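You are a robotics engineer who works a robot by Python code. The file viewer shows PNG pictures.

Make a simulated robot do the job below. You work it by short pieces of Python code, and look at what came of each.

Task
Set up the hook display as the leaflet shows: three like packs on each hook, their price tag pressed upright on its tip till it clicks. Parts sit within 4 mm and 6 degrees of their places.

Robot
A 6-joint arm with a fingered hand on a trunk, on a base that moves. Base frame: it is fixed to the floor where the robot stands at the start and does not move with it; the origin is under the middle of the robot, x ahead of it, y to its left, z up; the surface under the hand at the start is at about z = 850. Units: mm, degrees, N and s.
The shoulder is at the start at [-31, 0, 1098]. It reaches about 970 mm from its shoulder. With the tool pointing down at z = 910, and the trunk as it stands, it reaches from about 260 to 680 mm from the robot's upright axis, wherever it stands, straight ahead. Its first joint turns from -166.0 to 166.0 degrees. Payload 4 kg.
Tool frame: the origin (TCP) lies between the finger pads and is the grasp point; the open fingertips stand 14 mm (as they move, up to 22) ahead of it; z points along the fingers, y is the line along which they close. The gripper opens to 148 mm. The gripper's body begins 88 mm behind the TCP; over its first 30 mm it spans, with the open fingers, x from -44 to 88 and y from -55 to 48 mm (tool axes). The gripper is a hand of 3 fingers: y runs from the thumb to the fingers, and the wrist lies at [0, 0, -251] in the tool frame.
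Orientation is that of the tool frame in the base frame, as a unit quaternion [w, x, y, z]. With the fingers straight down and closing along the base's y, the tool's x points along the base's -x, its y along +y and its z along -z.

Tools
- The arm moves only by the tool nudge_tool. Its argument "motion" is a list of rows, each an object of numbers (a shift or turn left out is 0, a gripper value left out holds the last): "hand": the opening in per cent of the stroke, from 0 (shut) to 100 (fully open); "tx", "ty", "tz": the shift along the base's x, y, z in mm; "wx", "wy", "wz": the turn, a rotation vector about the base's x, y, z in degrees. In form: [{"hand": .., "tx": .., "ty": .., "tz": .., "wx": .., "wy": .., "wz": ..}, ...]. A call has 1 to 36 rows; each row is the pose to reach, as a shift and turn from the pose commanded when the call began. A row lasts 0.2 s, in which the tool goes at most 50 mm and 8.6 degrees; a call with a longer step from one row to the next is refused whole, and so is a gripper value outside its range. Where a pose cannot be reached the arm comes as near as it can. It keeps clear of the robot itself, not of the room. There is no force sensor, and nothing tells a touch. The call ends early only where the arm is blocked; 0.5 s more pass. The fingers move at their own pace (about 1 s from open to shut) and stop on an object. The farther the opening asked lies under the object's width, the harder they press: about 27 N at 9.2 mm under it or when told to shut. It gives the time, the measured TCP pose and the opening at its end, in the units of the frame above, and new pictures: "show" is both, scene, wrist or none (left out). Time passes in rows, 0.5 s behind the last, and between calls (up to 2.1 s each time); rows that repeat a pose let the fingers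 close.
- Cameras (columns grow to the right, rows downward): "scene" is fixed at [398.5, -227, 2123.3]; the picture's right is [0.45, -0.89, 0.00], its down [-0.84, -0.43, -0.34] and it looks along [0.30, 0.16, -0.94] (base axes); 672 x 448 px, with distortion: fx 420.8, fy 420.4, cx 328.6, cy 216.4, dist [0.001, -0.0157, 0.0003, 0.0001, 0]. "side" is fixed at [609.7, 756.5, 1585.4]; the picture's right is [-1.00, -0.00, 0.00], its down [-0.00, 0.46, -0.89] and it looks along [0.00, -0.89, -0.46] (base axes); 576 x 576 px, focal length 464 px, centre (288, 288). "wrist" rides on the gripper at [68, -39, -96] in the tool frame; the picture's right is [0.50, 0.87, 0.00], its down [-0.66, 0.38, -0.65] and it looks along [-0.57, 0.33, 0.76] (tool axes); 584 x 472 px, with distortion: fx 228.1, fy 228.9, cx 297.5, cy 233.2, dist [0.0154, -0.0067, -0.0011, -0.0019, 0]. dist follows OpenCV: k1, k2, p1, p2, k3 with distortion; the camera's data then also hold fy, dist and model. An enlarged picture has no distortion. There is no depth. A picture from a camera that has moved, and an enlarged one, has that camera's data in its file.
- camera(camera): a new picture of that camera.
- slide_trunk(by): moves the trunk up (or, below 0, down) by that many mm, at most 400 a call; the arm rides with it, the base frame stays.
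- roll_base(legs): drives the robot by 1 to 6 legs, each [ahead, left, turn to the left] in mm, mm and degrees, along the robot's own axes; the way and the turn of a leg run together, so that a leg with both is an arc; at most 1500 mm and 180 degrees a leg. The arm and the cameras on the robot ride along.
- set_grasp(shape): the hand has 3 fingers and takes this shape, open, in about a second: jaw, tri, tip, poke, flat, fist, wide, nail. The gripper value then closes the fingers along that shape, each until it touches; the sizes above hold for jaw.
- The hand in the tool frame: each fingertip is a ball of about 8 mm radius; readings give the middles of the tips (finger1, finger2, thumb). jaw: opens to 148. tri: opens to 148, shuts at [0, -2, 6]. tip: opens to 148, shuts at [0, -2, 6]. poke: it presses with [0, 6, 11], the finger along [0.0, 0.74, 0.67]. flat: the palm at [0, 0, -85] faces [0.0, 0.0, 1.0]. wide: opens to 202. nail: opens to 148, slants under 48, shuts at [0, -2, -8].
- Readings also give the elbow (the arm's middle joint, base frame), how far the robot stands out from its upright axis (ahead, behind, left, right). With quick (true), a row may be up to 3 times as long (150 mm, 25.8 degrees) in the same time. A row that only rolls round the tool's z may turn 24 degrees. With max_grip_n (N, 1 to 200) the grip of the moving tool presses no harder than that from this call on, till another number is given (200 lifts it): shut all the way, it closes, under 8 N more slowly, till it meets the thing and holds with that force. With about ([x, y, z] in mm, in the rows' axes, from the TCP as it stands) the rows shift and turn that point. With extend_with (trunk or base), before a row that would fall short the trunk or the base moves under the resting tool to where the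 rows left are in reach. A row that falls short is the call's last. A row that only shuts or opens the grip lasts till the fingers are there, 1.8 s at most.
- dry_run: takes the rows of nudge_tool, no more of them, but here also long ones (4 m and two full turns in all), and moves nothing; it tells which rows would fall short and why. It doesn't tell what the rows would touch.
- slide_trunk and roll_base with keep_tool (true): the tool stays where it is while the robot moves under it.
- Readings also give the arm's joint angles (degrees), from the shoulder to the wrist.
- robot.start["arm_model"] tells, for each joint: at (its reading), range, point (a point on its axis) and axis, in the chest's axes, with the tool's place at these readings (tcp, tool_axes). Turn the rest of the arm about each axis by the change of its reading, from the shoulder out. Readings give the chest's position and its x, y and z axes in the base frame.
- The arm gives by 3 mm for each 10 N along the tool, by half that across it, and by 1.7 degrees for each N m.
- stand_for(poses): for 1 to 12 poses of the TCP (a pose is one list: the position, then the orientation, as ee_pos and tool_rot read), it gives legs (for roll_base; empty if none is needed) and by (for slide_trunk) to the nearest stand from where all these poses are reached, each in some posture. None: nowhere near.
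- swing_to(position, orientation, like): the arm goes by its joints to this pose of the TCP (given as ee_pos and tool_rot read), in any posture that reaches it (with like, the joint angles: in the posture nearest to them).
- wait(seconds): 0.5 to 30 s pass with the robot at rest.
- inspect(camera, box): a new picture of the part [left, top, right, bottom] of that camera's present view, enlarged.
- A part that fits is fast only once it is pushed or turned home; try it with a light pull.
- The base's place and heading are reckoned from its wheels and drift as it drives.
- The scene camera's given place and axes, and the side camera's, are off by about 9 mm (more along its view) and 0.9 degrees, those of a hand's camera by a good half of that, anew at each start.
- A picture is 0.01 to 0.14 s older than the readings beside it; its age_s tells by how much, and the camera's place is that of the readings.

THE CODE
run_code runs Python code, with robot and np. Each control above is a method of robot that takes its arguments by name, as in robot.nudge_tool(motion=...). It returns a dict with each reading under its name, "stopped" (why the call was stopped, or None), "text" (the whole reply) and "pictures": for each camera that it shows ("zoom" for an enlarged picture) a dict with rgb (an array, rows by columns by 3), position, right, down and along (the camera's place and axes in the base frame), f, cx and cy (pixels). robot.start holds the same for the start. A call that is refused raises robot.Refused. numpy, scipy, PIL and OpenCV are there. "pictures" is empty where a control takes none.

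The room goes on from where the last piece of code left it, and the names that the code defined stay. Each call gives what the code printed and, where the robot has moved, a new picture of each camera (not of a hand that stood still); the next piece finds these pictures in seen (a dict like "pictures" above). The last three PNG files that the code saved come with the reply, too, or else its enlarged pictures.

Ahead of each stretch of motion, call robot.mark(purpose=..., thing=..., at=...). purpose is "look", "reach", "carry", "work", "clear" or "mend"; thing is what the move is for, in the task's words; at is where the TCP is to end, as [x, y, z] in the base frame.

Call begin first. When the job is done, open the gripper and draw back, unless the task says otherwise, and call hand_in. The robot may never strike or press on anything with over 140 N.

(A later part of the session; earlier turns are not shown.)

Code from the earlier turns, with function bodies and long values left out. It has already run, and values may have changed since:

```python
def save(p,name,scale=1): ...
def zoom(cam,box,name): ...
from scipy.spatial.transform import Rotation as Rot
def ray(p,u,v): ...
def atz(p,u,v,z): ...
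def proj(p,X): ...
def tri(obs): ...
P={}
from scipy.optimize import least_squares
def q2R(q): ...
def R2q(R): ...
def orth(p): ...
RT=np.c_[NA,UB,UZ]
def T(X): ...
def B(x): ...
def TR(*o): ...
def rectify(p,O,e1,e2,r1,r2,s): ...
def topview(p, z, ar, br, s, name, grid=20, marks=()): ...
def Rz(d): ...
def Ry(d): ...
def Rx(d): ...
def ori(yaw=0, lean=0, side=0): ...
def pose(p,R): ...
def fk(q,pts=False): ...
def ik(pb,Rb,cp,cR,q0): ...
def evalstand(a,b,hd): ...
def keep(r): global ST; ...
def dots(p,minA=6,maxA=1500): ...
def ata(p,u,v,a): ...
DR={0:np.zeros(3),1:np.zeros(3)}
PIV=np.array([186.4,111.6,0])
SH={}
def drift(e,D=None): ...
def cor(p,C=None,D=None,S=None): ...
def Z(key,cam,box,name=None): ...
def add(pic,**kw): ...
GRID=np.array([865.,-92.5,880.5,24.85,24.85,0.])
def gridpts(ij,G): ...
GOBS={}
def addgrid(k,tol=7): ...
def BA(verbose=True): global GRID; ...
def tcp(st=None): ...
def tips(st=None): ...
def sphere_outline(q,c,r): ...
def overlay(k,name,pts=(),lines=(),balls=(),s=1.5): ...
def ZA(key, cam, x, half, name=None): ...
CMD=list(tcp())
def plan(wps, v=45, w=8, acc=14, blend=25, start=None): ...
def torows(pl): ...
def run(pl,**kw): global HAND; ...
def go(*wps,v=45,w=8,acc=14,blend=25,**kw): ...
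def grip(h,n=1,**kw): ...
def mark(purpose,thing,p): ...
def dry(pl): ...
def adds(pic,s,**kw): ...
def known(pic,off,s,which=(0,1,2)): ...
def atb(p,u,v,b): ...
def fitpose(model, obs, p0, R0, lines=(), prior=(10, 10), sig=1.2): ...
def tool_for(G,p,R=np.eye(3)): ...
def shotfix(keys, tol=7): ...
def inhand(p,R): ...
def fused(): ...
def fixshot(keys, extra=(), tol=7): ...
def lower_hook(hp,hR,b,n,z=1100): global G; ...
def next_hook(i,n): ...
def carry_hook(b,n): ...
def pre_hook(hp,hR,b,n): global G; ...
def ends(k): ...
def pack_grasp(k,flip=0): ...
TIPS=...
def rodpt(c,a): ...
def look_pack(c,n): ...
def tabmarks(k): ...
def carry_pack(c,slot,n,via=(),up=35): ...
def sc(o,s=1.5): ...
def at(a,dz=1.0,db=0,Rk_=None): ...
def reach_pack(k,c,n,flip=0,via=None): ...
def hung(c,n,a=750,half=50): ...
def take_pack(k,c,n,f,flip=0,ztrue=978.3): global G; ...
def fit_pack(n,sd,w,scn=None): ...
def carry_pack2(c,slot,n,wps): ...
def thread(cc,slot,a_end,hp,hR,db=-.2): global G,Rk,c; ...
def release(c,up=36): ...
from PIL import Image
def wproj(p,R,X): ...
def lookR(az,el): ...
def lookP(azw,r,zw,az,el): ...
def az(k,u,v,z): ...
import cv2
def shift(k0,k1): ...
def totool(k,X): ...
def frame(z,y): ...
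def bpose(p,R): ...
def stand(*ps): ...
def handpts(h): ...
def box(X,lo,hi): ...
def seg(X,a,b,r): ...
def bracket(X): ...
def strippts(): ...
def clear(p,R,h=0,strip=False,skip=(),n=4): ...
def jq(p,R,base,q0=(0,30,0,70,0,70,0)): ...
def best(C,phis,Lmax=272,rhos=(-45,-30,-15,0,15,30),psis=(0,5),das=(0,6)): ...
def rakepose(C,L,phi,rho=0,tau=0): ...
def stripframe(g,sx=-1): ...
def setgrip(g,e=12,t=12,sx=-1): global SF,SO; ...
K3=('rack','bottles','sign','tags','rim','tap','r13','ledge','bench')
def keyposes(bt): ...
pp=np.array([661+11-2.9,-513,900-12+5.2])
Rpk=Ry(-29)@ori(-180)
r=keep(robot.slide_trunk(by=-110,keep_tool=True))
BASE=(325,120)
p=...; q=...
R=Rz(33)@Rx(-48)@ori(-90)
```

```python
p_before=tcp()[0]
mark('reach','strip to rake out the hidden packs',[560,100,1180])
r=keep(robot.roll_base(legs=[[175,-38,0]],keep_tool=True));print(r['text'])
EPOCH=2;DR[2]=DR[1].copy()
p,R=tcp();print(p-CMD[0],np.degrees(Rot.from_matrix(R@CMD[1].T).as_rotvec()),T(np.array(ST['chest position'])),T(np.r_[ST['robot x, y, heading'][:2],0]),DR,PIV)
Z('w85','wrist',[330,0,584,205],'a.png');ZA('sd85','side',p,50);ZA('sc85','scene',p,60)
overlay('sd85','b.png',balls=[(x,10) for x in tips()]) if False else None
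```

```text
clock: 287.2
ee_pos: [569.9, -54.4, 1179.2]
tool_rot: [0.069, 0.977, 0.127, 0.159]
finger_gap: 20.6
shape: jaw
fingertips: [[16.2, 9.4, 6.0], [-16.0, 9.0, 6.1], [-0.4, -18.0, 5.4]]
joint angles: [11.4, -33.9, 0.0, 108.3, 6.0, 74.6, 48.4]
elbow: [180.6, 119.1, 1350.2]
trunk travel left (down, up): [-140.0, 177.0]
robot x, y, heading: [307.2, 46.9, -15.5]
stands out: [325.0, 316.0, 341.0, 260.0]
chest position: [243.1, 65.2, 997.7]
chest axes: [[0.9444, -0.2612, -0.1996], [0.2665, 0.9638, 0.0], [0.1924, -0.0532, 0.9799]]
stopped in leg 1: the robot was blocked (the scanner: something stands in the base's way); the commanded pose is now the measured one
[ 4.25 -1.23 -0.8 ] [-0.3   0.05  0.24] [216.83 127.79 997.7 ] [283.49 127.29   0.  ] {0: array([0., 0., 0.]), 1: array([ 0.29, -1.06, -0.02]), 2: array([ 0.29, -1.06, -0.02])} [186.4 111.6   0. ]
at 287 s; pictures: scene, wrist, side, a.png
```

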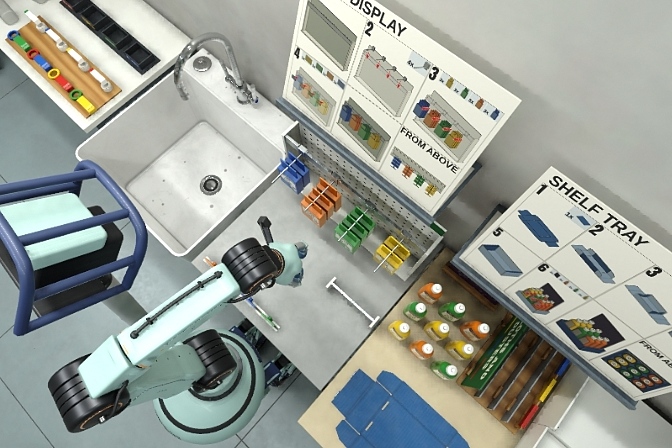

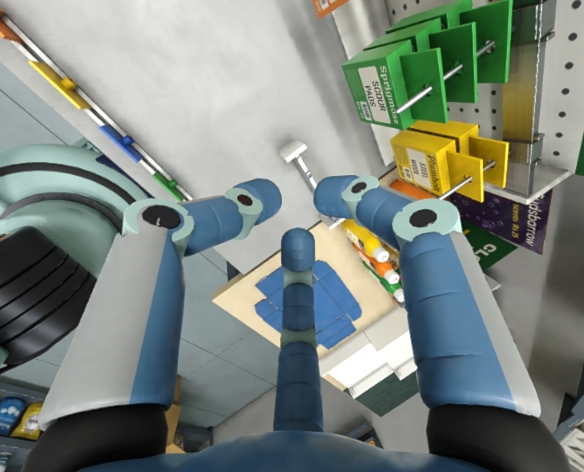

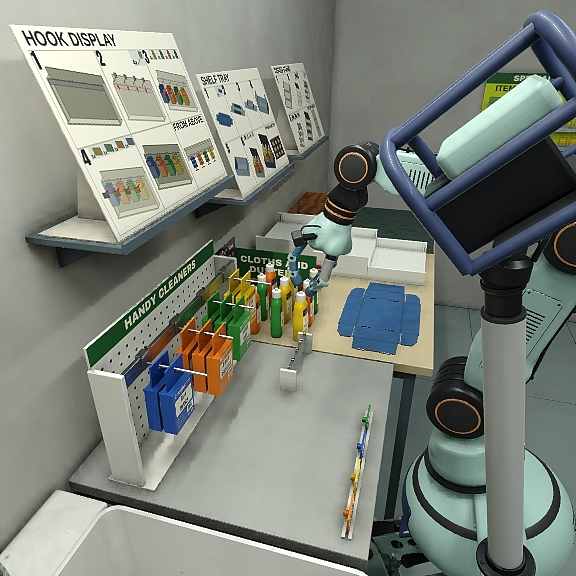

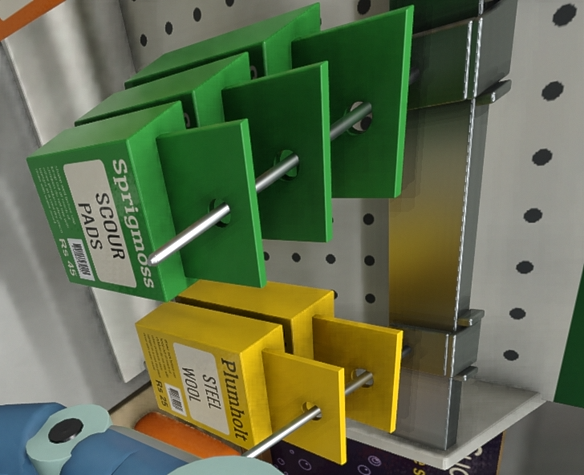

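```python
def register(keys,extra=(),tol=9,prior=(4,4,.4)):
    O=[]
    for k in keys:
        addgrid(k,tol);O.append((k,)+GOBS.pop(k))
    ss=sorted({P[k]['shot'] for k in list(keys)+[e[0] for e in extra]});d0=DR[EPOCH].copy()
    def f(x):
        D=dict(DR);D[EPOCH]=d0+x[:3];S={s:x[3+6*i:9+6*i] for i,s in enumerate(ss)};r=[x[:3]/prior]+[S[s]/[.7,.7,1,.1,.1,.1] for s in ss]
        for k,ij,uv in O: r.append(((proj(cor(P[k],None,D,S),gridpts(ij,GRID))-uv)/(.4*np.sqrt(max(1,len(ij)/8)))).ravel())
        for k,u,v,x3 in extra: r.append((proj(cor(P[k],None,D,S),B(np.array(x3,float)))[0]-[u+.5,v+.5])/1.5)
        return np.concatenate(r)
    o=least_squares(f,np.zeros(3+6*len(ss)),loss='soft_l1');DR[EPOCH]=d0+o.x[:3]
    for i,s in enumerate(ss): SH[s]=o.x[3+6*i:9+6*i]
    print('drift',DR[EPOCH],'sd',np.sqrt(np.diag(np.linalg.inv(o.jac.T@o.jac)))[:3],'shots',o.x[3:],'rms',np.sqrt(np.mean(o.fun**2)))
print(TIPS)
register(['w85'],[('w85',153,262,TIPS['green'])])
CMD[0],CMD[1]=tcp();CMD[0]=fused();print(CMD[0])
cpT=T(np.array(ST['chest position']))-T(np.r_[ST['robot x, y, heading'][:2],0]);cRT=RT.T@np.array(ST['chest axes']).T;BASE=(283.5,127.3)
for g in (29,33):
    Rpk=Ry(-g)@ori(-180);print(g,jq(pp,Rpk,BASE,(55,50,0,40,0,60,15)),jq(pp+[-10,0,70],Rpk,BASE,(55,50,0,40,0,60,15)))
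    dry([(np.array([560,-200,1150.]),Rpk,12),(pp+[-60,0,120],Rpk,12),(pp+[-10,0,70],Rpk,12),(pp,Rpk,12)])
```

```text
{'blue': array([ 689.4,  313.7, 1089.3]), 'orange': array([ 689.4,  193.3, 1089. ]), 'green': array([ 689.3,   73.4, 1089. ]), 'yellow': array([ 689.2,  -46.5, 1089.3])}
w85 15 [0.68 0.7 ]
drift [-0.63  1.05 -0.22] sd [1.05 1.46 0.15] shots [-0.06 -0.01 -0.03 -0.24 -0.01 -0.08] rms 0.5484303321625188
read-CMD [0. 0. 0.] cam-CMD [ 1.81 -1.93  1.45]
[ 563.5    98.13 1179.93]
29 ([67.0, 63.0, 0.0, 26.0, 38.0, 76.0, 18.0], np.float64(0.0)) ([69.0, 65.0, 0.0, 12.0, 37.0, 86.0, 25.0], np.float64(3.4))
would fall short: row 1, 2, 3, 4 (row 1: the arm would meet the robot's body; short by 180.0 mm and 19.0 degrees; another posture of the arm reaches the last pose; with extend_with the robot looks for a place from which the rows are in reach)
fingertips at the last pose, as now bent (base frame): [[525.0, -685.0, 895.0], [498.0, -678.0, 880.0], [519.0, -656.0, 887.0]]
33 ([68.0, 60.0, 0.0, 34.0, 43.0, 72.0, 13.0], np.float64(0.0)) ([70.0, 60.0, 0.0, 22.0, 42.0, 82.0, 20.0], np.float64(0.0))
would fall short: row 1, 2, 3, 4 (row 1: the arm would meet the robot's body; short by 178.0 mm and 19.0 degrees; another posture of the arm reaches the last pose; with extend_with the robot looks for a place from which the rows are in reach)
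fingertips at the last pose, as now bent (base frame): [[525.0, -685.0, 896.0], [499.0, -678.0, 879.0], [519.0, -656.0, 888.0]]
at 287 s; pictures: scene, wrist, side
```

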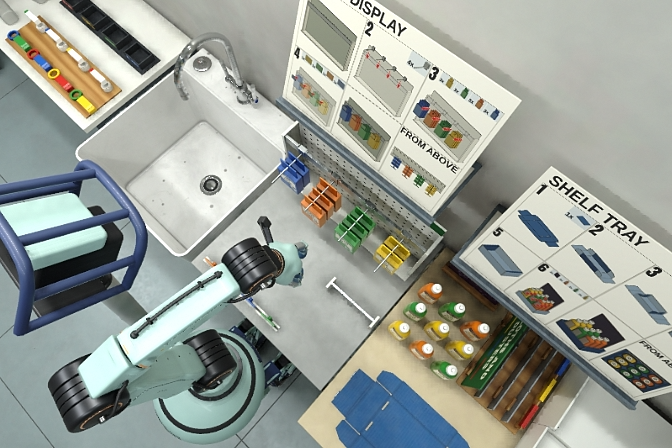

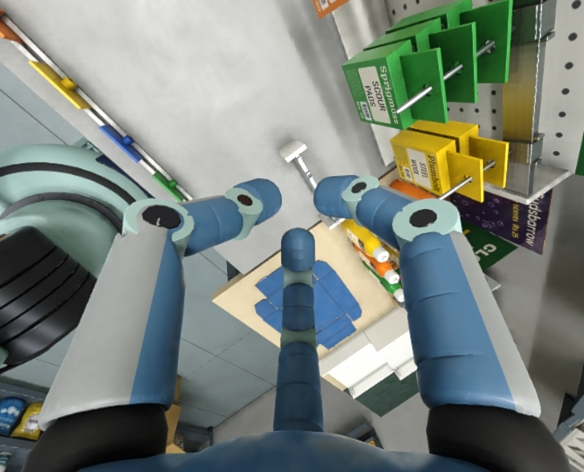

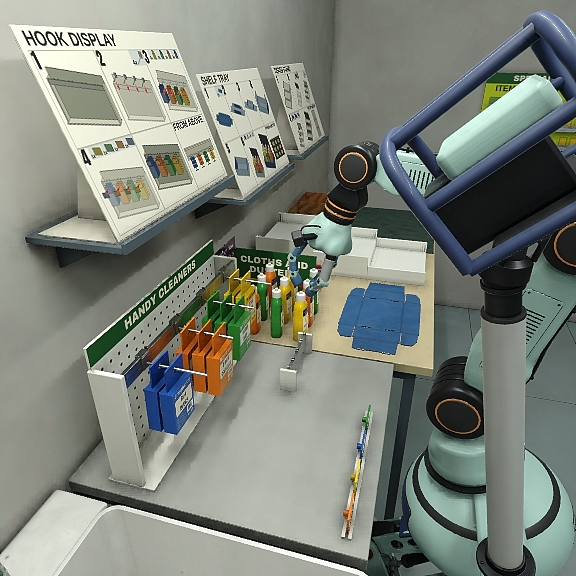

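```python
Rpk=Ry(-29)@ori(-180)
pl=plan([([600,60,1070],Ry(-22)@ori(-165),12),([600,-150,1065],Rpk,12),([590,-400,1050],Rpk,12)],blend=40)
dry(pl)
print([clear(p_,R_,12,n=1) for p_,R_,h_ in pl[::2]])
```

```text
would fall short: row 7, 8, 9, 10, 11, 12, 13, 14, 15, 16 (row 7: the arm would meet the robot's body; short by 45.0 mm and 3.0 degrees; another posture of the arm reaches the last pose; with extend_with the robot looks for a place from which the rows are in reach)
fingertips at the last pose, as now bent (base frame): [[478.0, -555.0, 1052.0], [451.0, -548.0, 1036.0], [472.0, -526.0, 1044.0]]
[[(109.1, 'hung', 'f1')], [(70.0, 'hung', 'f1')], [(50.4, 'hung', 'f1')], [(54.5, 'hung', 'f1')], [(43.5, 'bottles', 'f2')], [(40.9, 'bottles', 'f2')], [(37.9, 'bottles', 'thumb')], [(35.8, 'bottles', 'thumb')]]
at 287 s; pictures: scene, wrist, side
```

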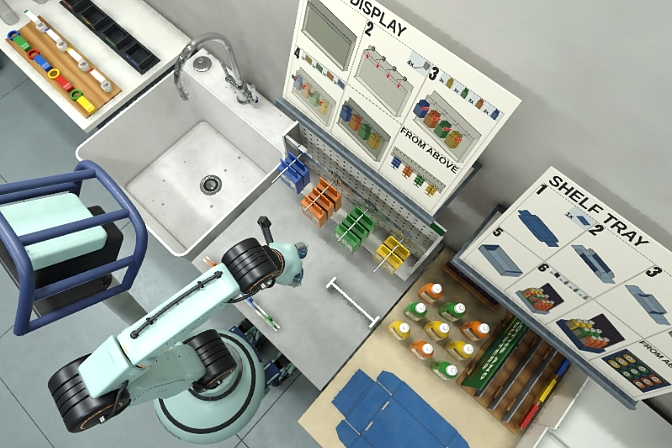

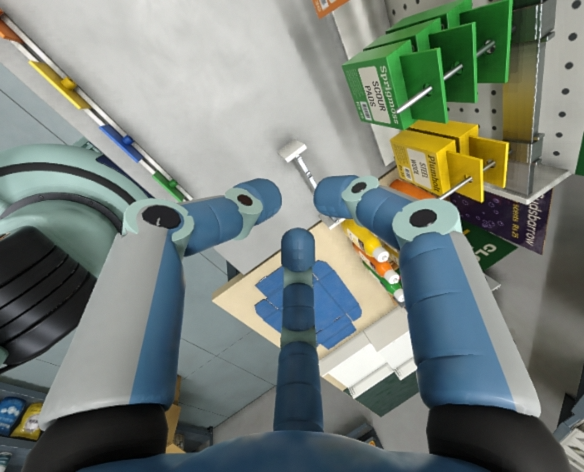

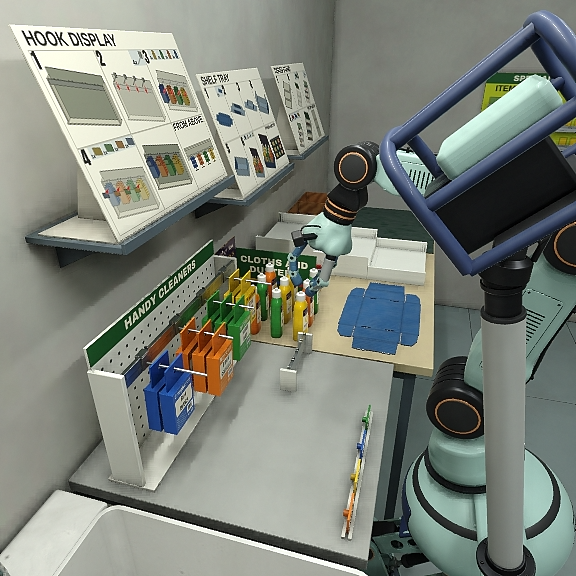

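```python
wps=[([612,70,1075],Ry(-2)@ori(-165),12),([612,-120,1065],Ry(-6)@ori(-180),12),([600,-400,1050],Rpk,12)]
pl=plan(wps,blend=40);dry(pl)
q=ST['joint angles']
for p_,R_,h_ in pl[::2]:
    q,e=jq(p_,R_,BASE,q);print(np.round(p_),q,clear(p_,R_,12,n=1))
```

```text
every row is in reach
fingertips at the last pose, as now bent (base frame): [[488.0, -558.0, 1052.0], [461.0, -551.0, 1036.0], [482.0, -528.0, 1044.0]]
[ 567.   96. 1172.] [11.0, -33.0, 0.0, 108.0, 5.0, 75.0, 50.0] [(109.2, 'hung', 'f1')]
[ 589.   83. 1125.] [11.0, -25.0, 0.0, 108.0, 3.0, 74.0, 57.0] [(65.2, 'hung', 'f1')]
[ 611.   46. 1075.] [16.0, -14.0, 0.0, 106.0, 4.0, 75.0, 60.0] [(20.8, 'hung', 'f1')]
[ 612.  -37. 1069.] [31.0, -10.0, 0.0, 104.0, 9.0, 73.0, 51.0] [(23.0, 'hung', 'f1')]
[ 612. -123. 1065.] [43.0, -3.0, 0.0, 98.0, 13.0, 72.0, 44.0] [(42.1, 'hung', 'cam')]
[ 608. -208. 1060.] [55.0, 4.0, 0.0, 93.0, 21.0, 70.0, 30.0] [(39.7, 'bottles', 'thumb')]
[ 605. -293. 1056.] [64.0, 13.0, 0.0, 85.0, 30.0, 70.0, 19.0] [(35.7, 'bottles', 'f2')]
[ 601. -370. 1052.] [70.0, 23.0, 0.0, 74.0, 37.0, 72.0, 12.0] [(32.3, 'bottles', 'f2')]
[ 600. -400. 1050.] [72.0, 28.0, 0.0, 68.0, 40.0, 74.0, 10.0] [(31.6, 'bottles', 'thumb')]
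at 287 s; pictures: scene, wrist, side
```

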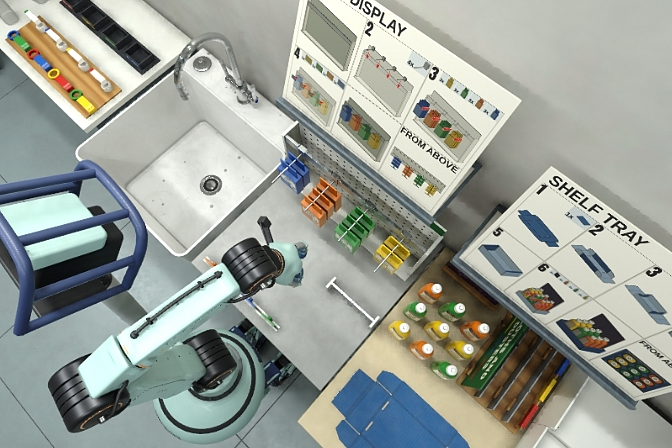

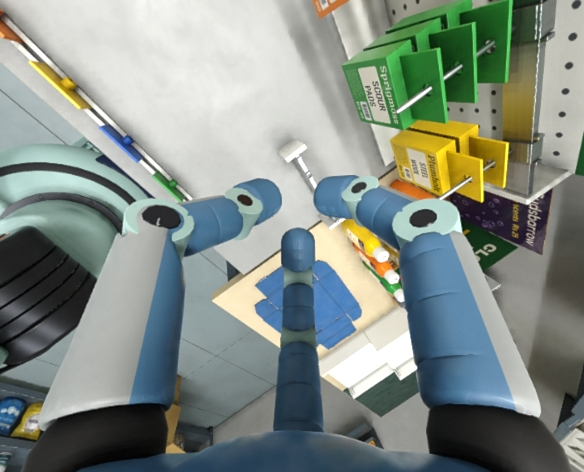

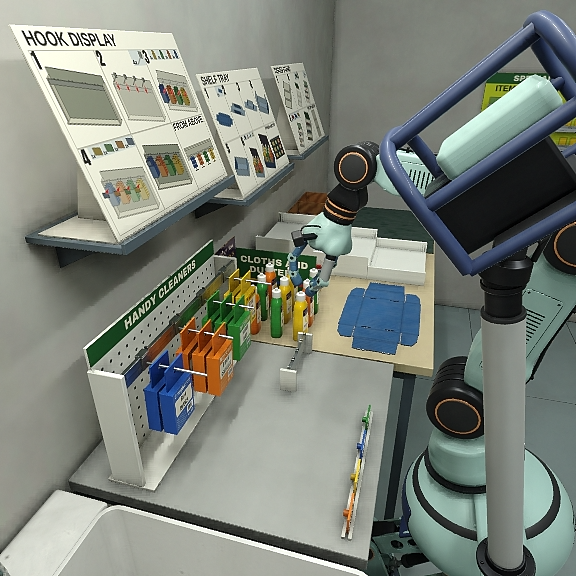

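```python
def roll(ahead,left,**kw):
    global EPOCH,BASE,cpT,cRT
    def basepose():
        x,y,h=ST['robot x, y, heading'];Rd,td=drift(EPOCH);return T(Rd@np.array([x,y,0.])+td),h
    o0,h0=basepose();r=keep(robot.roll_base(legs=[[ahead,left,0]],**kw));o1,h1=basepose()
    EPOCH+=1;DR[EPOCH]=DR[EPOCH-1].copy()
    p,R=tcp()
    if r['stopped']: print('STOPPED',r['text']);CMD[0],CMD[1]=p,R
    elif not kw.get('keep_tool'): CMD[0]=o1+Rz(h1-h0)@(CMD[0]-o0);CMD[1]=Rz(h1-h0)@CMD[1]
    BASE=tuple(o1[:2]);print('t',r['clock'],'base',o1,h1,'tcp',p,'err',p-CMD[0],np.degrees(Rot.from_matrix(R@CMD[1].T).as_rotvec()))
mark('reach','strip to rake out the hidden packs',pp)
run(pl);roll(0,-62)
Z('w86','wrist',[130,0,470,275],'a.png');ZA('sc86','scene',np.array([700,-510,880.]),70,'b.png');Z('w86f','wrist',[0,0,584,472])
```

```text
t 291.0 rows 17 tcp [ 600.04 -400.49 1049.1 ] err [ 0.04 -0.49 -0.9 ] [ 0.   -0.11 -0.28] gap 18.1 tips [[15.0, 8.4, 5.4], [-14.6, 8.8, 6.0], [-0.1, -17.2, 5.9]] q [72. 28.  0. 68. 40. 74. 10.]
STOPPED clock: 292.6
ee_pos: [474.7, -546.1, 1049.0]
tool_rot: [0.034, 0.959, -0.131, 0.249]
finger_gap: 18.1
shape: jaw
fingertips: [[15.0, 8.4, 5.4], [-14.6, 8.8, 6.0], [-0.1, -17.2, 5.9]]
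joint angles: [71.8, 27.9, 0.0, 67.6, 40.0, 74.0, 10.5]
elbow: [342.1, -163.4, 1285.7]
trunk travel left (down, up): [-140.0, 177.0]
robot x, y, heading: [307.2, 46.9, -15.5]
stands out: [353.0, 316.0, 341.0, 577.0]
chest position: [243.1, 65.2, 997.7]
chest axes: [[0.9444, -0.2612, -0.1996], [0.2665, 0.9638, 0.0], [0.1924, -0.0532, 0.9799]]
stopped in leg 1: the robot was blocked (the scanner: something stands in the base's way); the commanded pose is now the measured one
t 292.6 base [282.49 127.6    0.  ] -15.5 tcp [ 600.3  -400.32 1049.  ] err [0. 0. 0.] [0. 0. 0.]
at 293 s; pictures: scene, wrist, side, a.png, b.png
```

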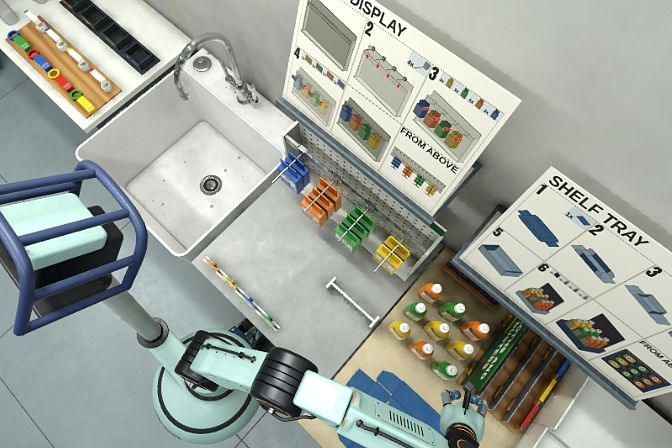

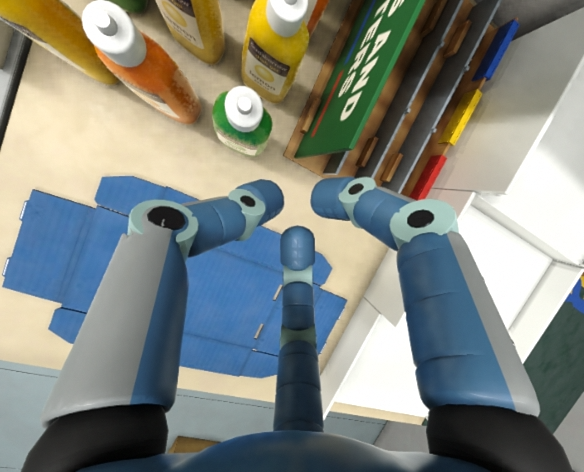

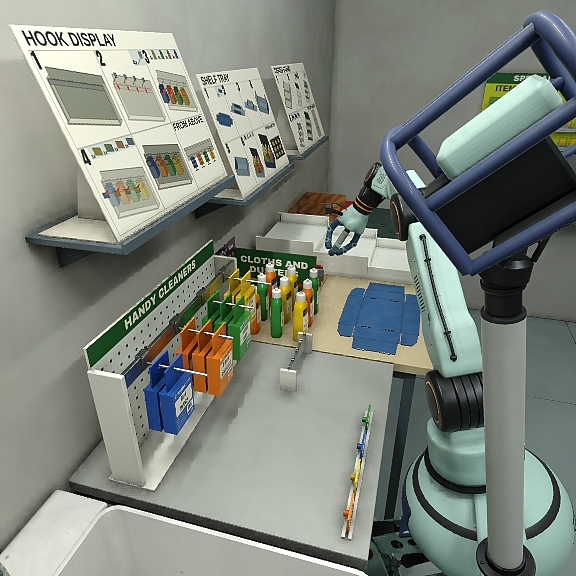

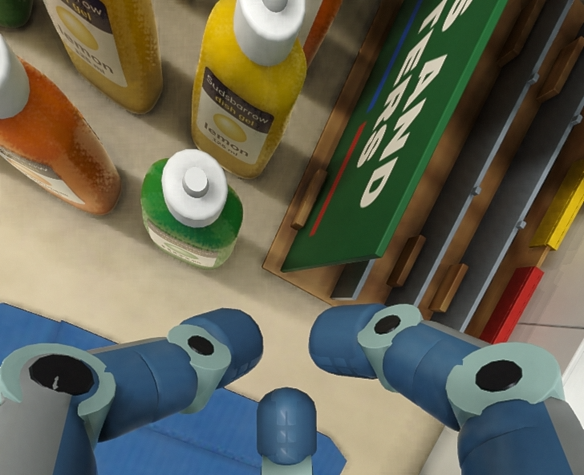

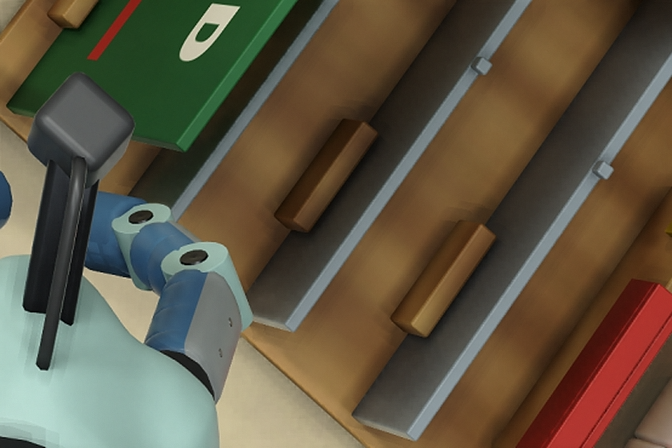

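```python
EPOCH=2
Rpk=Ry(-30)@ori(-180)
pl=plan([([590,-505,990],Rpk,12),([610,-513,925],Rpk,12,20),([632,-513,903],Rpk,12,8)],v=35,acc=9,blend=25);dry(pl)
print(min([clear(p_,R_,12,n=1) for p_,R_,h_ in pl]))
mark('reach','strip to rake out the hidden packs',[669,-513,893]);run(pl);fused()
Z('w87','wrist',[230,90,430,252],'a.png');ZA('sc87','scene',np.array([665,-510,890.]),50,'b.png');Z('w87f','wrist',[250,0,530,226],'c.png')
```

```text
every row is in reach
fingertips at the last pose, as now bent (base frame): [[488.0, -675.0, 905.0], [463.0, -668.0, 890.0], [482.0, -647.0, 898.0]]
[(24.1, 'r13', 'f1')]
t 295.8 rows 14 tcp [ 632.39 -512.52  903.3 ] err [0.39 0.48 0.3 ] [-0.07  0.18 -0.08] gap 18.1 tips [[15.0, 8.4, 5.4], [-14.6, 8.8, 6.0], [-0.1, -17.2, 5.9]] q [70. 57.  0. 38. 40. 73. 12.]
read-CMD [0.39 0.48 0.3 ] cam-CMD [ 1.03 -1.3   0.69]
at 296 s; pictures: scene, wrist, side, a.png, b.png, c.png
```

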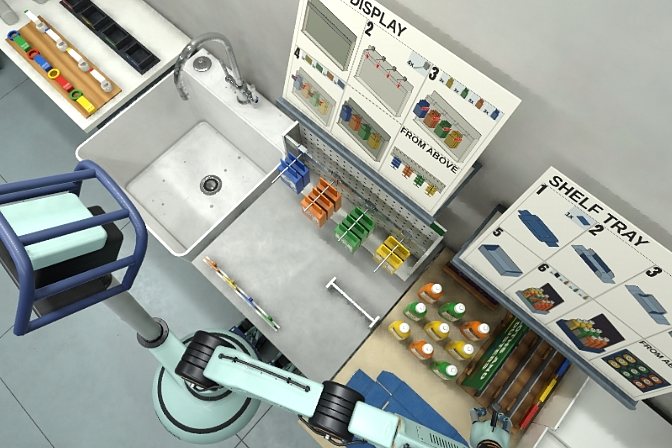

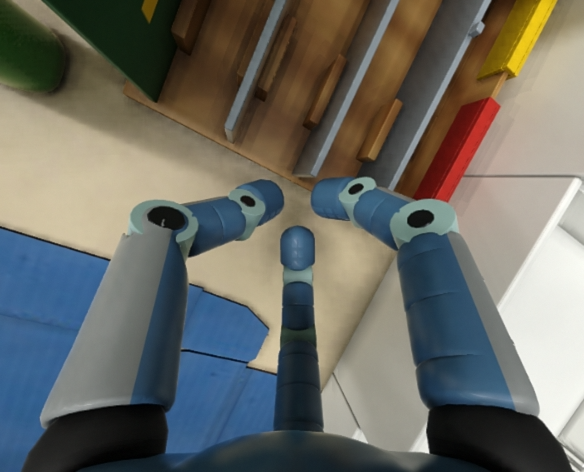

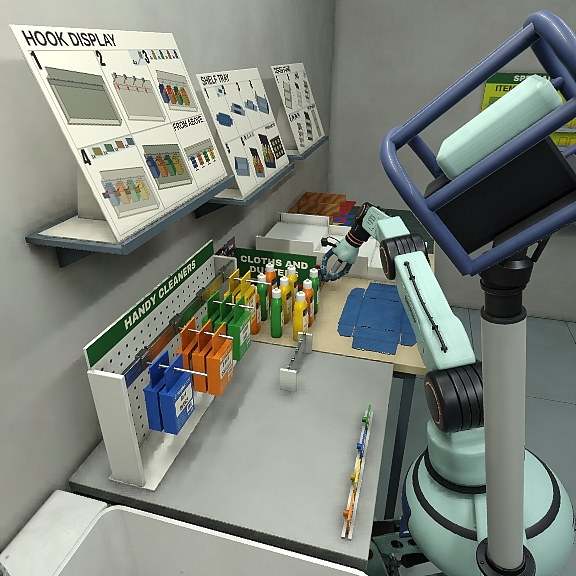

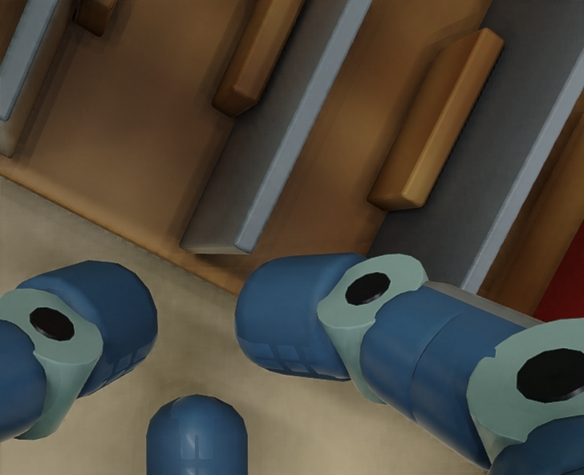

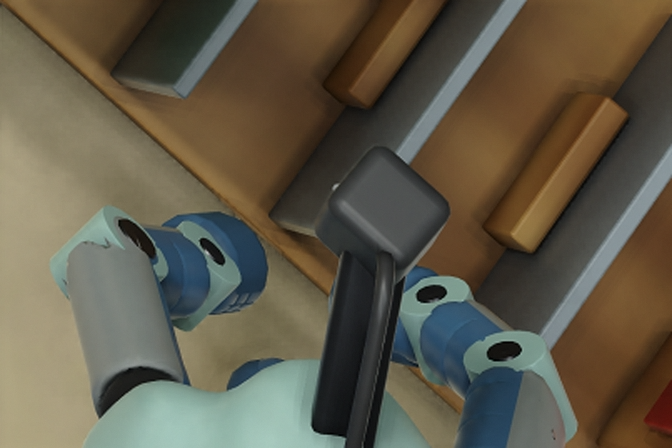

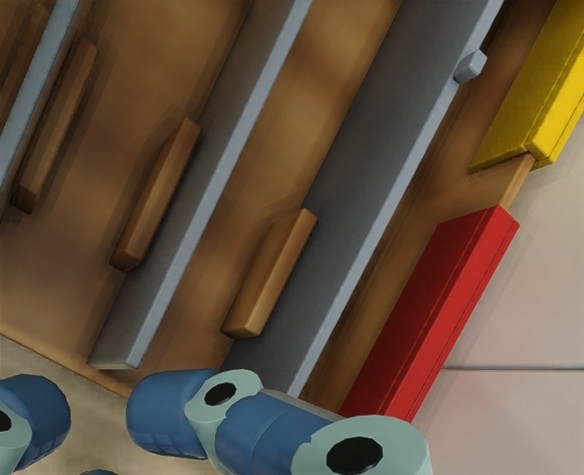

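```python
print('r2 top front +b corner',TR(('w87',236,246),('sc86',287,325)),'-b corner',TR(('w87',251,253),('sc86',295,331)))
print('r2 bottom front +b',TR(('w87',180,246),('sc87',270,217)))
print('r1 top front -b',TR(('w87',8,122),('sc87',187,97)))
print('r3 pin',TR(('w87f',476,58),('sc86',605,168)),TR(('w86',521,225),('sc86',605,168)),TR(('w86',521,225),('w87f',476,58)))
print('r2 pin',TR(('w86',477,190),('sc86',485,64)))
print('block r3 top front',TR(('w87',420,208),('sc87',534,251)),'top back',TR(('w87',503,44),('sc87',629,116)),'bottom front',TR(('w87',367,200),('sc87',484,229)))
for z in (899,900,901,902): print(z,az('w87',243,250,z),az('w87',365,0,z))
print('finger tips',np.array(tips()))
overlay('sc87','a.png',balls=[(x,10) for x in tips()])
Z('w87r1','wrist',[215,0,335,97],'b.png')
```

```text
r2 top front +b corner (array([ 651.27, -493.1 ,  953.82]), array([1.62, 1.62])) -b corner (array([ 641.24, -475.04, 1017.56]), array([1.06, 1.06]))
r2 bottom front +b (array([ 657.84, -505.35,  871.01]), array([1.7, 1.7]))
r1 top front -b (array([ 660.14, -467.56,  899.24]), array([2.15, 2.15]))
r3 pin (array([ 765.61, -557.53,  899.76]), array([0.55, 0.55])) (array([ 764.48, -558.28,  899.49]), array([1.81, 1.81])) (array([ 759.26, -554.28,  905.82]), array([0.38, 0.38]))
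r2 pin (array([ 765.96, -514.13,  897.09]), array([1.17, 1.17]))
block r3 top front (array([ 695.08, -558.9 ,  858.44]), array([2.01, 2.01])) top back (array([ 734.21, -557.06,  862.85]), array([0.94, 0.94])) bottom front (array([ 696.29, -555.35,  835.38]), array([1.34, 1.34]))
899 [ 657.86 -511.02  899.  ] [ 703.88 -511.6   899.  ]
900 [ 657.71 -510.73  900.  ] [ 703.34 -511.3   900.  ]
901 [ 657.57 -510.43  901.  ] [ 702.8 -511.   901. ]
902 [ 657.43 -510.14  902.  ] [ 702.26 -510.7   902.  ]
finger tips [[ 648.08 -520.94  906.08]
 [ 622.7  -521.33  890.85]
 [ 635.27 -495.34  898.11]]
at 296 s; pictures: a.png, b.png
```

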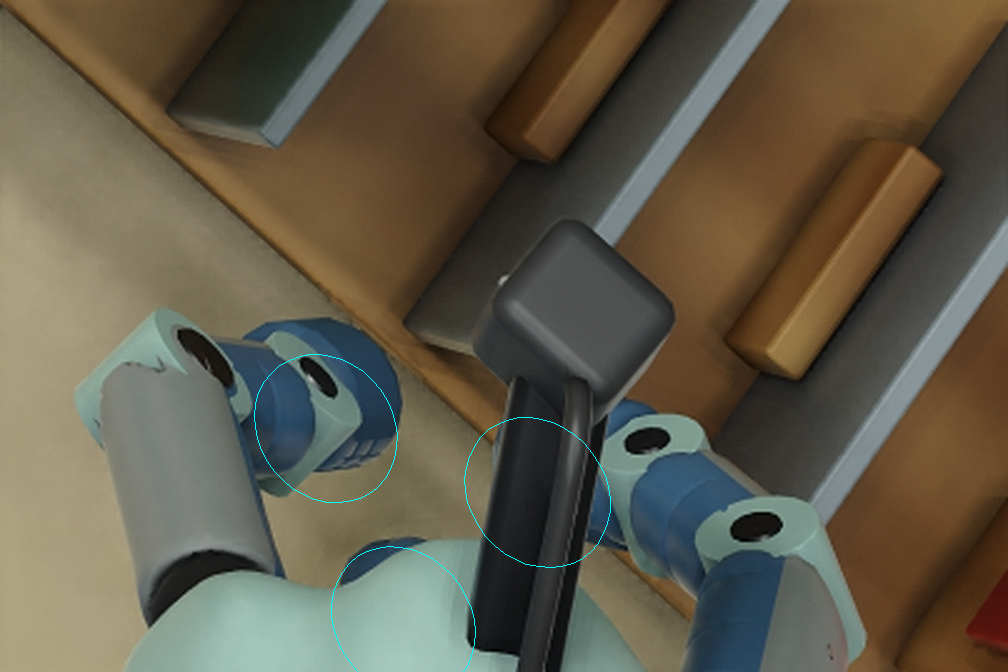

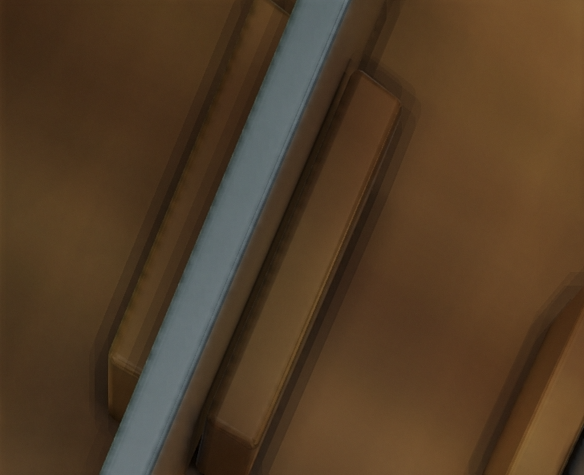

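```python
for zb in (855,856,857):
    f0=az('w87',180,246,zb);best_=min(np.arange(880,915,.25),key=lambda z:np.linalg.norm((az('w87',236,246,z)-f0)[:2]));print(f0,best_,az('w87',236,246,best_),az('w87',251,253,best_))
f0=az('w87',367,200,856);best_=min(np.arange(860,900,.25),key=lambda z:np.linalg.norm((az('w87',400,194,z)-f0)[:2]));print('block',f0,best_,az('w87',400,194,best_),az('w87',420,208,best_))
print('slot',az('w87r1',253,445,best_),az('w87r1',214,425,best_),az('w87r1',112,353,best_),az('w87r1',399,100,best_))
pl=plan([([645,-515.3,897],Rpk,16),([665.7,-515.3,893.5],Rpk,16,5)],v=10,acc=5,blend=5);dry(pl);run(pl);fused()
Z('w88','wrist',[220,100,400,245],'a.png')
```

```text
[ 658.06 -509.48  855.  ] 899.0 [ 657.89 -509.55  899.  ] [ 658.06 -512.59  899.  ]
[ 657.95 -509.28  856.  ] 899.75 [ 657.78 -509.34  899.75] [ 657.95 -512.36  899.75]
[ 657.85 -509.07  857.  ] 900.5 [ 657.68 -509.13  900.5 ] [ 657.84 -512.13  900.5 ]
block [ 689.2  -547.26  856.  ] 871.5 [ 689.41 -547.07  871.5 ] [ 689.14 -553.21  871.5 ]
slot [ 689.86 -474.21  871.5 ] [ 689.43 -469.55  871.5 ] [ 690.14 -457.1   871.5 ] [ 729.28 -473.98  871.5 ]
every row is in reach
fingertips at the last pose, as now bent (base frame): [[520.0, -686.0, 896.0], [495.0, -679.0, 881.0], [514.0, -658.0, 888.0]]
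t 297.5 rows 7 tcp [ 665.03 -515.12  892.7 ] err [-0.67  0.18 -0.8 ] [-0.09  0.29 -0.09] gap 23.6 tips [[16.3, 9.7, 6.3], [-16.7, 10.1, 6.0], [-0.7, -19.5, 6.1]] q [67. 63.  0. 27. 39. 76. 18.]
read-CMD [-0.67  0.18 -0.8 ] cam-CMD [ 0.61 -0.66  0.93]
at 298 s; pictures: scene, wrist, side, a.png
```

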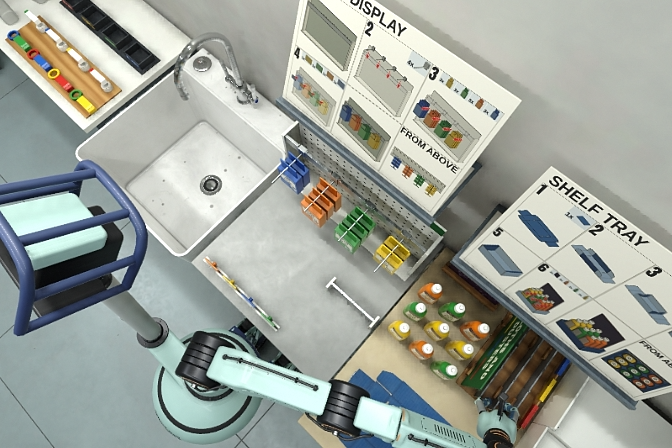

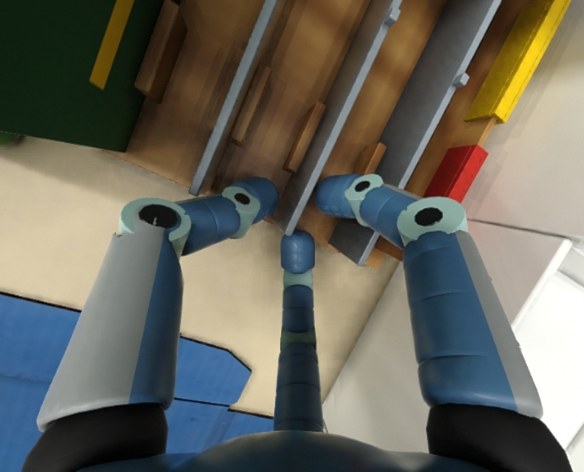

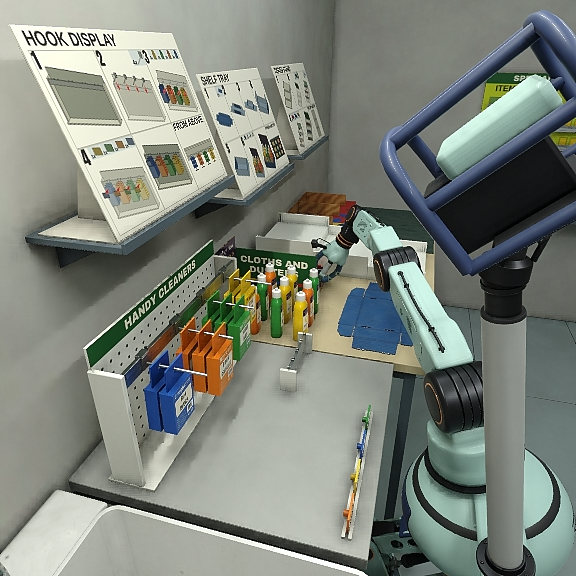

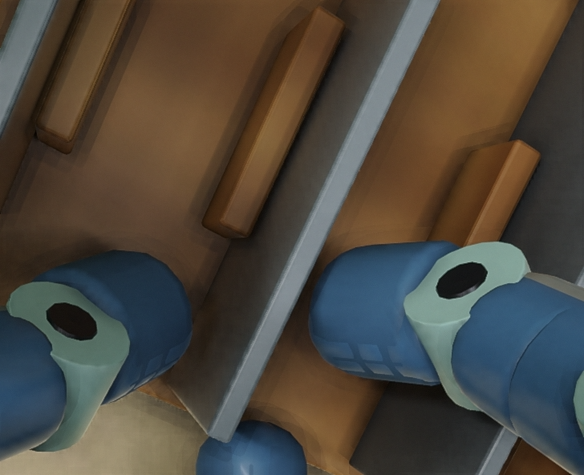

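```python
print(TR(('w87',243,250),('w88',220,438)),az('w88',220,438,899.8),az('w88',424,0,899.8))
print('block top',TR(('w87',420,208),('w87f',256,335)) if False else TR(('w87',503,44),('w88',540,154)))
print(np.array(tips()))
```

```text
(array([ 658.66, -512.65,  893.43]), array([0.01, 0.01])) [ 659.57 -510.69  899.8 ] [ 727.69 -510.34  899.8 ]
block top (array([ 736.06, -559.95,  859.47]), array([0.14, 0.14]))
[[ 682.3  -524.84  895.32]
 [ 653.48 -525.22  879.23]
 [ 667.48 -495.63  887.03]]
at 298 s; pictures: none, as the robot has not moved
```

```python
Z('w88f','wrist',[170,0,510,275],'a.png')
print([az('scT3',u,v,900)[1] for u,v in [(187,300),(236,342),(283,385)]],[az('sc86',u,v,900) for u,v in [(171,222),(295,331),(415,441)]])
for z in (894,897,900): print(z,az('w87',8,122,z),az('w87',251,253,z))
```

```text
[np.float64(-465.4402293868339), np.float64(-511.2570184111721), np.float64(-555.5151366865392)] [array([ 661.76, -466.04,  900.  ]), array([ 662.19, -512.27,  900.  ]), array([ 661.56, -556.9 ,  900.  ])]
894 [ 658.74 -467.33  894.  ] [ 658.79 -514.14  894.  ]
897 [ 658.3  -467.57  897.  ] [ 658.35 -513.21  897.  ]
900 [ 657.87 -467.81  900.  ] [ 657.91 -512.28  900.  ]
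at 298 s; pictures: a.png
```

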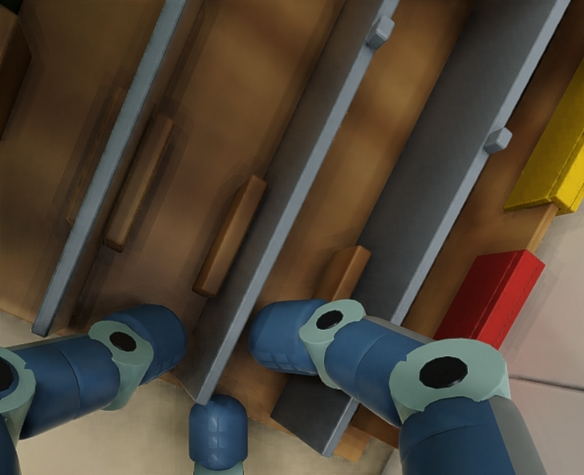

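```python
for z in (894,897,900): print(z,az('w88f',39,333,z),az('w88f',202,402,z),az('w88f',327,455,z),az('w88f',39,333,z)[1]-az('w88f',327,455,z)[1])
for zb in (851,853,855): print(zb,az('w88f',271,416,zb),az('w88',168,382,zb))
```

```text
894 [ 659.16 -464.58  894.  ] [ 659.13 -512.52  894.  ] [ 659.07 -560.43  894.  ] 95.84533732712453
897 [ 659.58 -464.96  897.  ] [ 659.55 -511.6   897.  ] [ 659.49 -558.22  897.  ] 93.26243651206369
900 [ 660.   -465.33  900.  ] [ 659.97 -510.69  900.  ] [ 659.91 -556.01  900.  ] 90.6795356970029
851 [ 659.28 -556.94  851.  ] [ 659.3  -509.89  851.  ]
853 [ 659.48 -555.92  853.  ] [ 659.5  -509.49  853.  ]
855 [ 659.68 -554.91  855.  ] [ 659.7  -509.08  855.  ]
at 298 s; pictures: none, as the robot has not moved
```

```python
g0=np.array([668.2,-512.4,891.5])
run([(np.array([667,-514,892.5]),Rpk,14.),(g0,Rpk,12.)])
grip(0,n=3,max_grip_n=30)
fused();Z('w89','wrist',[220,0,440,245],'a.png');ZA('sc89','scene',np.array([780,-510,890.]),110)
mark('carry','strip to rake out the hidden packs',[909,199,1190])
run([(g0+[0,0,2.5],Rpk,0.),(g0+[0,0,5],Rpk,0.)]);fused()
Z('w90','wrist',[220,0,440,245],'b.png');ZA('sc90','scene',np.array([780,-510,890.]),110)
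im=Image.new('RGB',(1344,448));im.paste(Image.fromarray(P['sc89']['rgb']),(0,0));im.paste(Image.fromarray(P['sc90']['rgb']),(672,0));im.save('c.png')
```

```text
t 298.5 rows 2 tcp [ 666.82 -511.42  891.2 ] err [-1.38  0.98 -0.3 ] [-0.17  0.28 -0.23] gap 19.1 tips [[7.8, 5.2, 2.0], [-6.6, 5.2, 2.2], [0.1, -9.9, 2.3]] q [67. 62.  0. 30. 39. 74. 17.]
t 299.6 rows 3 tcp [ 667.2  -512.45  891.2 ] err [-1.   -0.05 -0.3 ] [-0.26  0.12 -0.27] gap 12.8 tips [[3.8, 5.6, 5.8], [-9.2, 5.9, 3.9], [0.2, -12.6, 3.1]] q [67. 62.  0. 30. 39. 74. 17.]
read-CMD [-1.   -0.05 -0.3 ] cam-CMD [ 0.11 -2.45  1.81]
t 300.2 rows 2 tcp [ 667.76 -513.34  890.9 ] err [-0.44 -0.94 -5.6 ] [ 0.02  0.3  -0.06] gap 11.7 tips [[2.9, 5.5, 3.6], [-7.0, 5.9, 2.7], [0.2, -8.5, 2.4]] q [67. 62.  0. 28. 39. 75. 17.]
read-CMD [-0.44 -0.94 -5.6 ] cam-CMD [ 0.75 -1.27 -5.45]
at 300 s; pictures: scene, wrist, side, a.png, b.png, c.png
```

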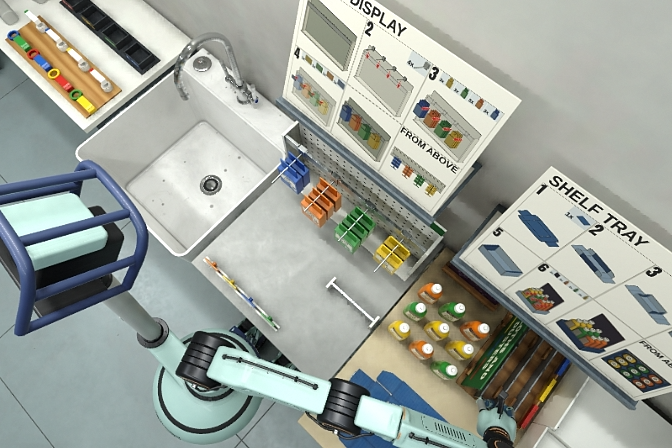

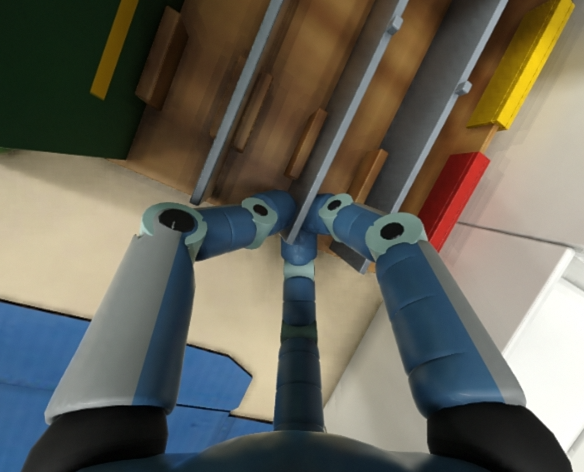

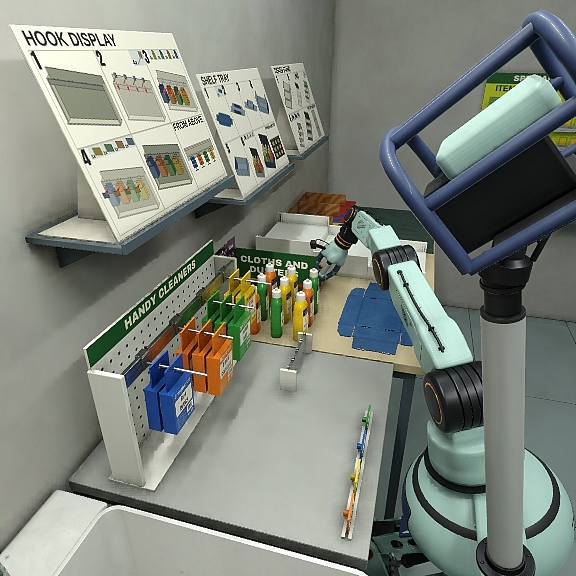

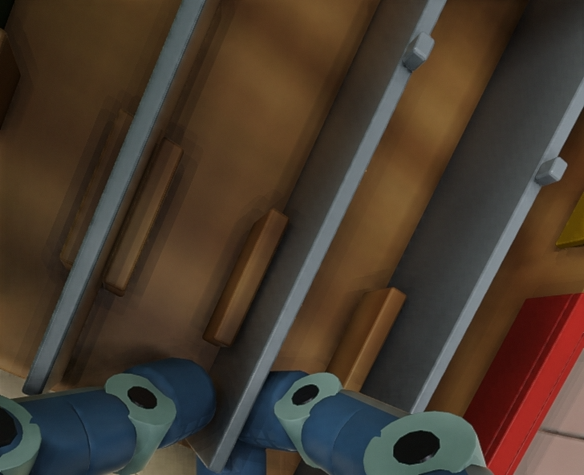

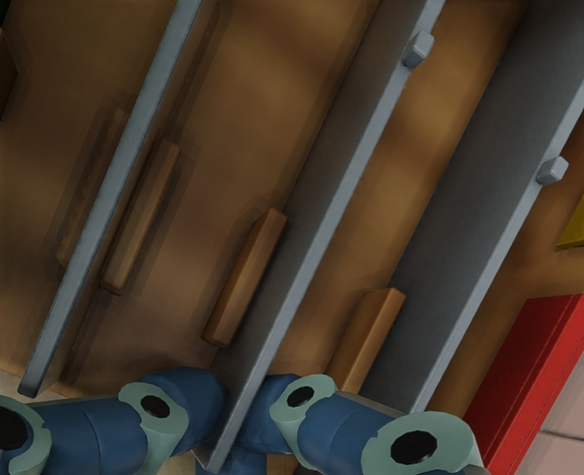

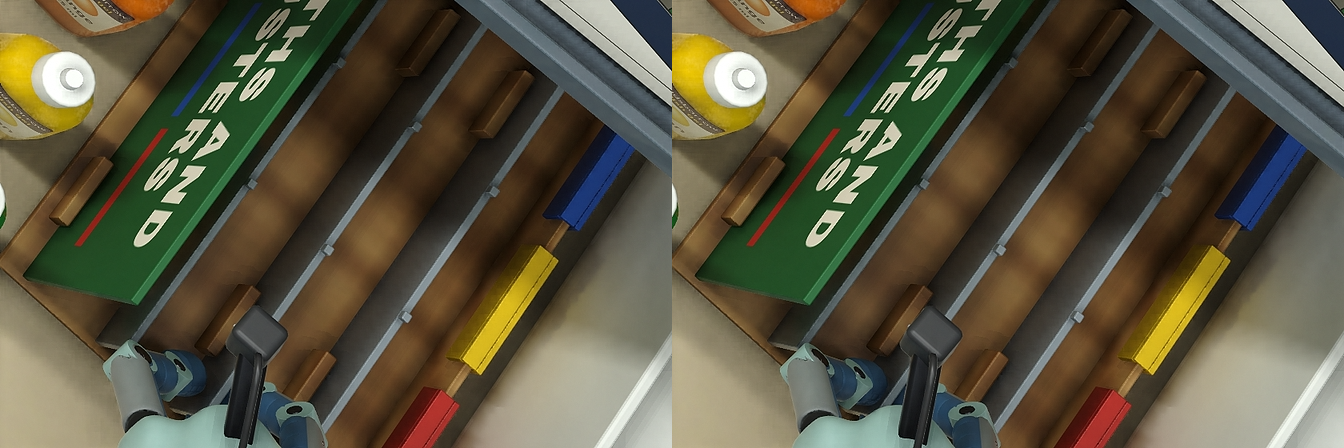

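```python
r=robot.camera(camera='wrist');print(r['text'])
fused();Z('w91','wrist',[220,0,440,245],'a.png');print(shift('w89','w90'),shift('w90','w91'))
Z('w91b','wrist',[230,170,370,283],'b.png')
```

```text
taken
read-CMD [-0.44 -0.94 -5.6 ] cam-CMD [ 0.75 -1.27 -5.45]
((-3.5189951843124163, 0.8004844063649443), 0.3829415380689833) ((-0.004925858869455624, -0.006562959958671399), 0.9565832672119141)
at 300 s; pictures: a.png, b.png
```

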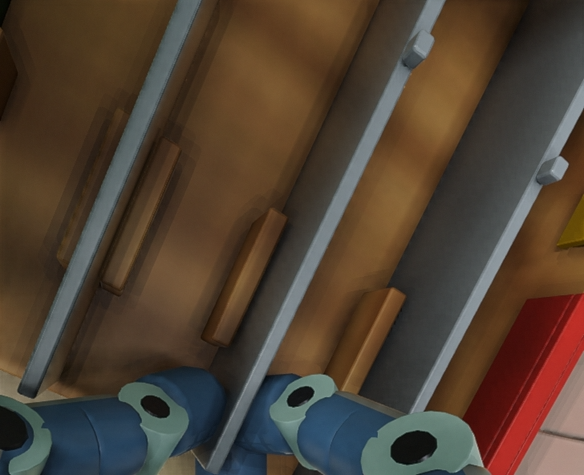

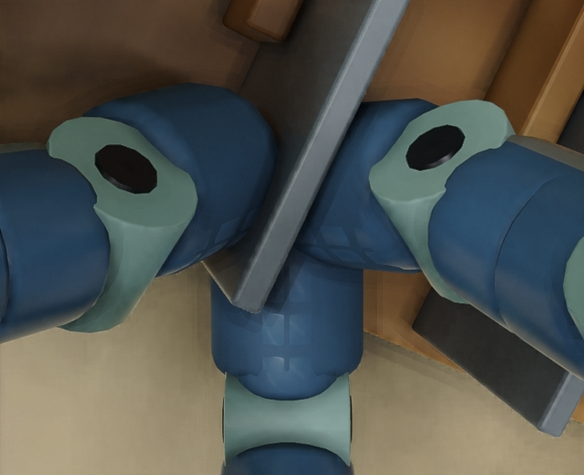

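```python
box86=None
ZA('sc91','scene',np.array([700,-510,880.]),70,'a.png')
a_=cv2.cvtColor(P['sc86']['rgb'],cv2.COLOR_RGB2GRAY).astype(np.float32);b_=cv2.cvtColor(P['sc91']['rgb'],cv2.COLOR_RGB2GRAY).astype(np.float32)
for nm,(u,v) in dict(r2pin=(484,64),r3pin=(603,169)).items():
    t_=a_[v-22:v+22,u-22:u+22];m=cv2.matchTemplate(b_[v-32:v+32,u-32:u+32],t_,cv2.TM_CCOEFF_NORMED);i,j=np.unravel_index(m.argmax(),m.shape)
    sub=lambda l,c_,r_:(l-r_)/(2*(l-2*c_+r_))
    print(nm,j-10+sub(*m[i,j-1:j+2]),i-10+sub(*m[i-1:i+2,j]),m.max())
```

```text
r2pin -0.1454516351222992 -0.10146640241146088 0.9839397
r3pin -0.06928514689207077 -0.04578160494565964 0.9915796
at 300 s; pictures: a.png
```

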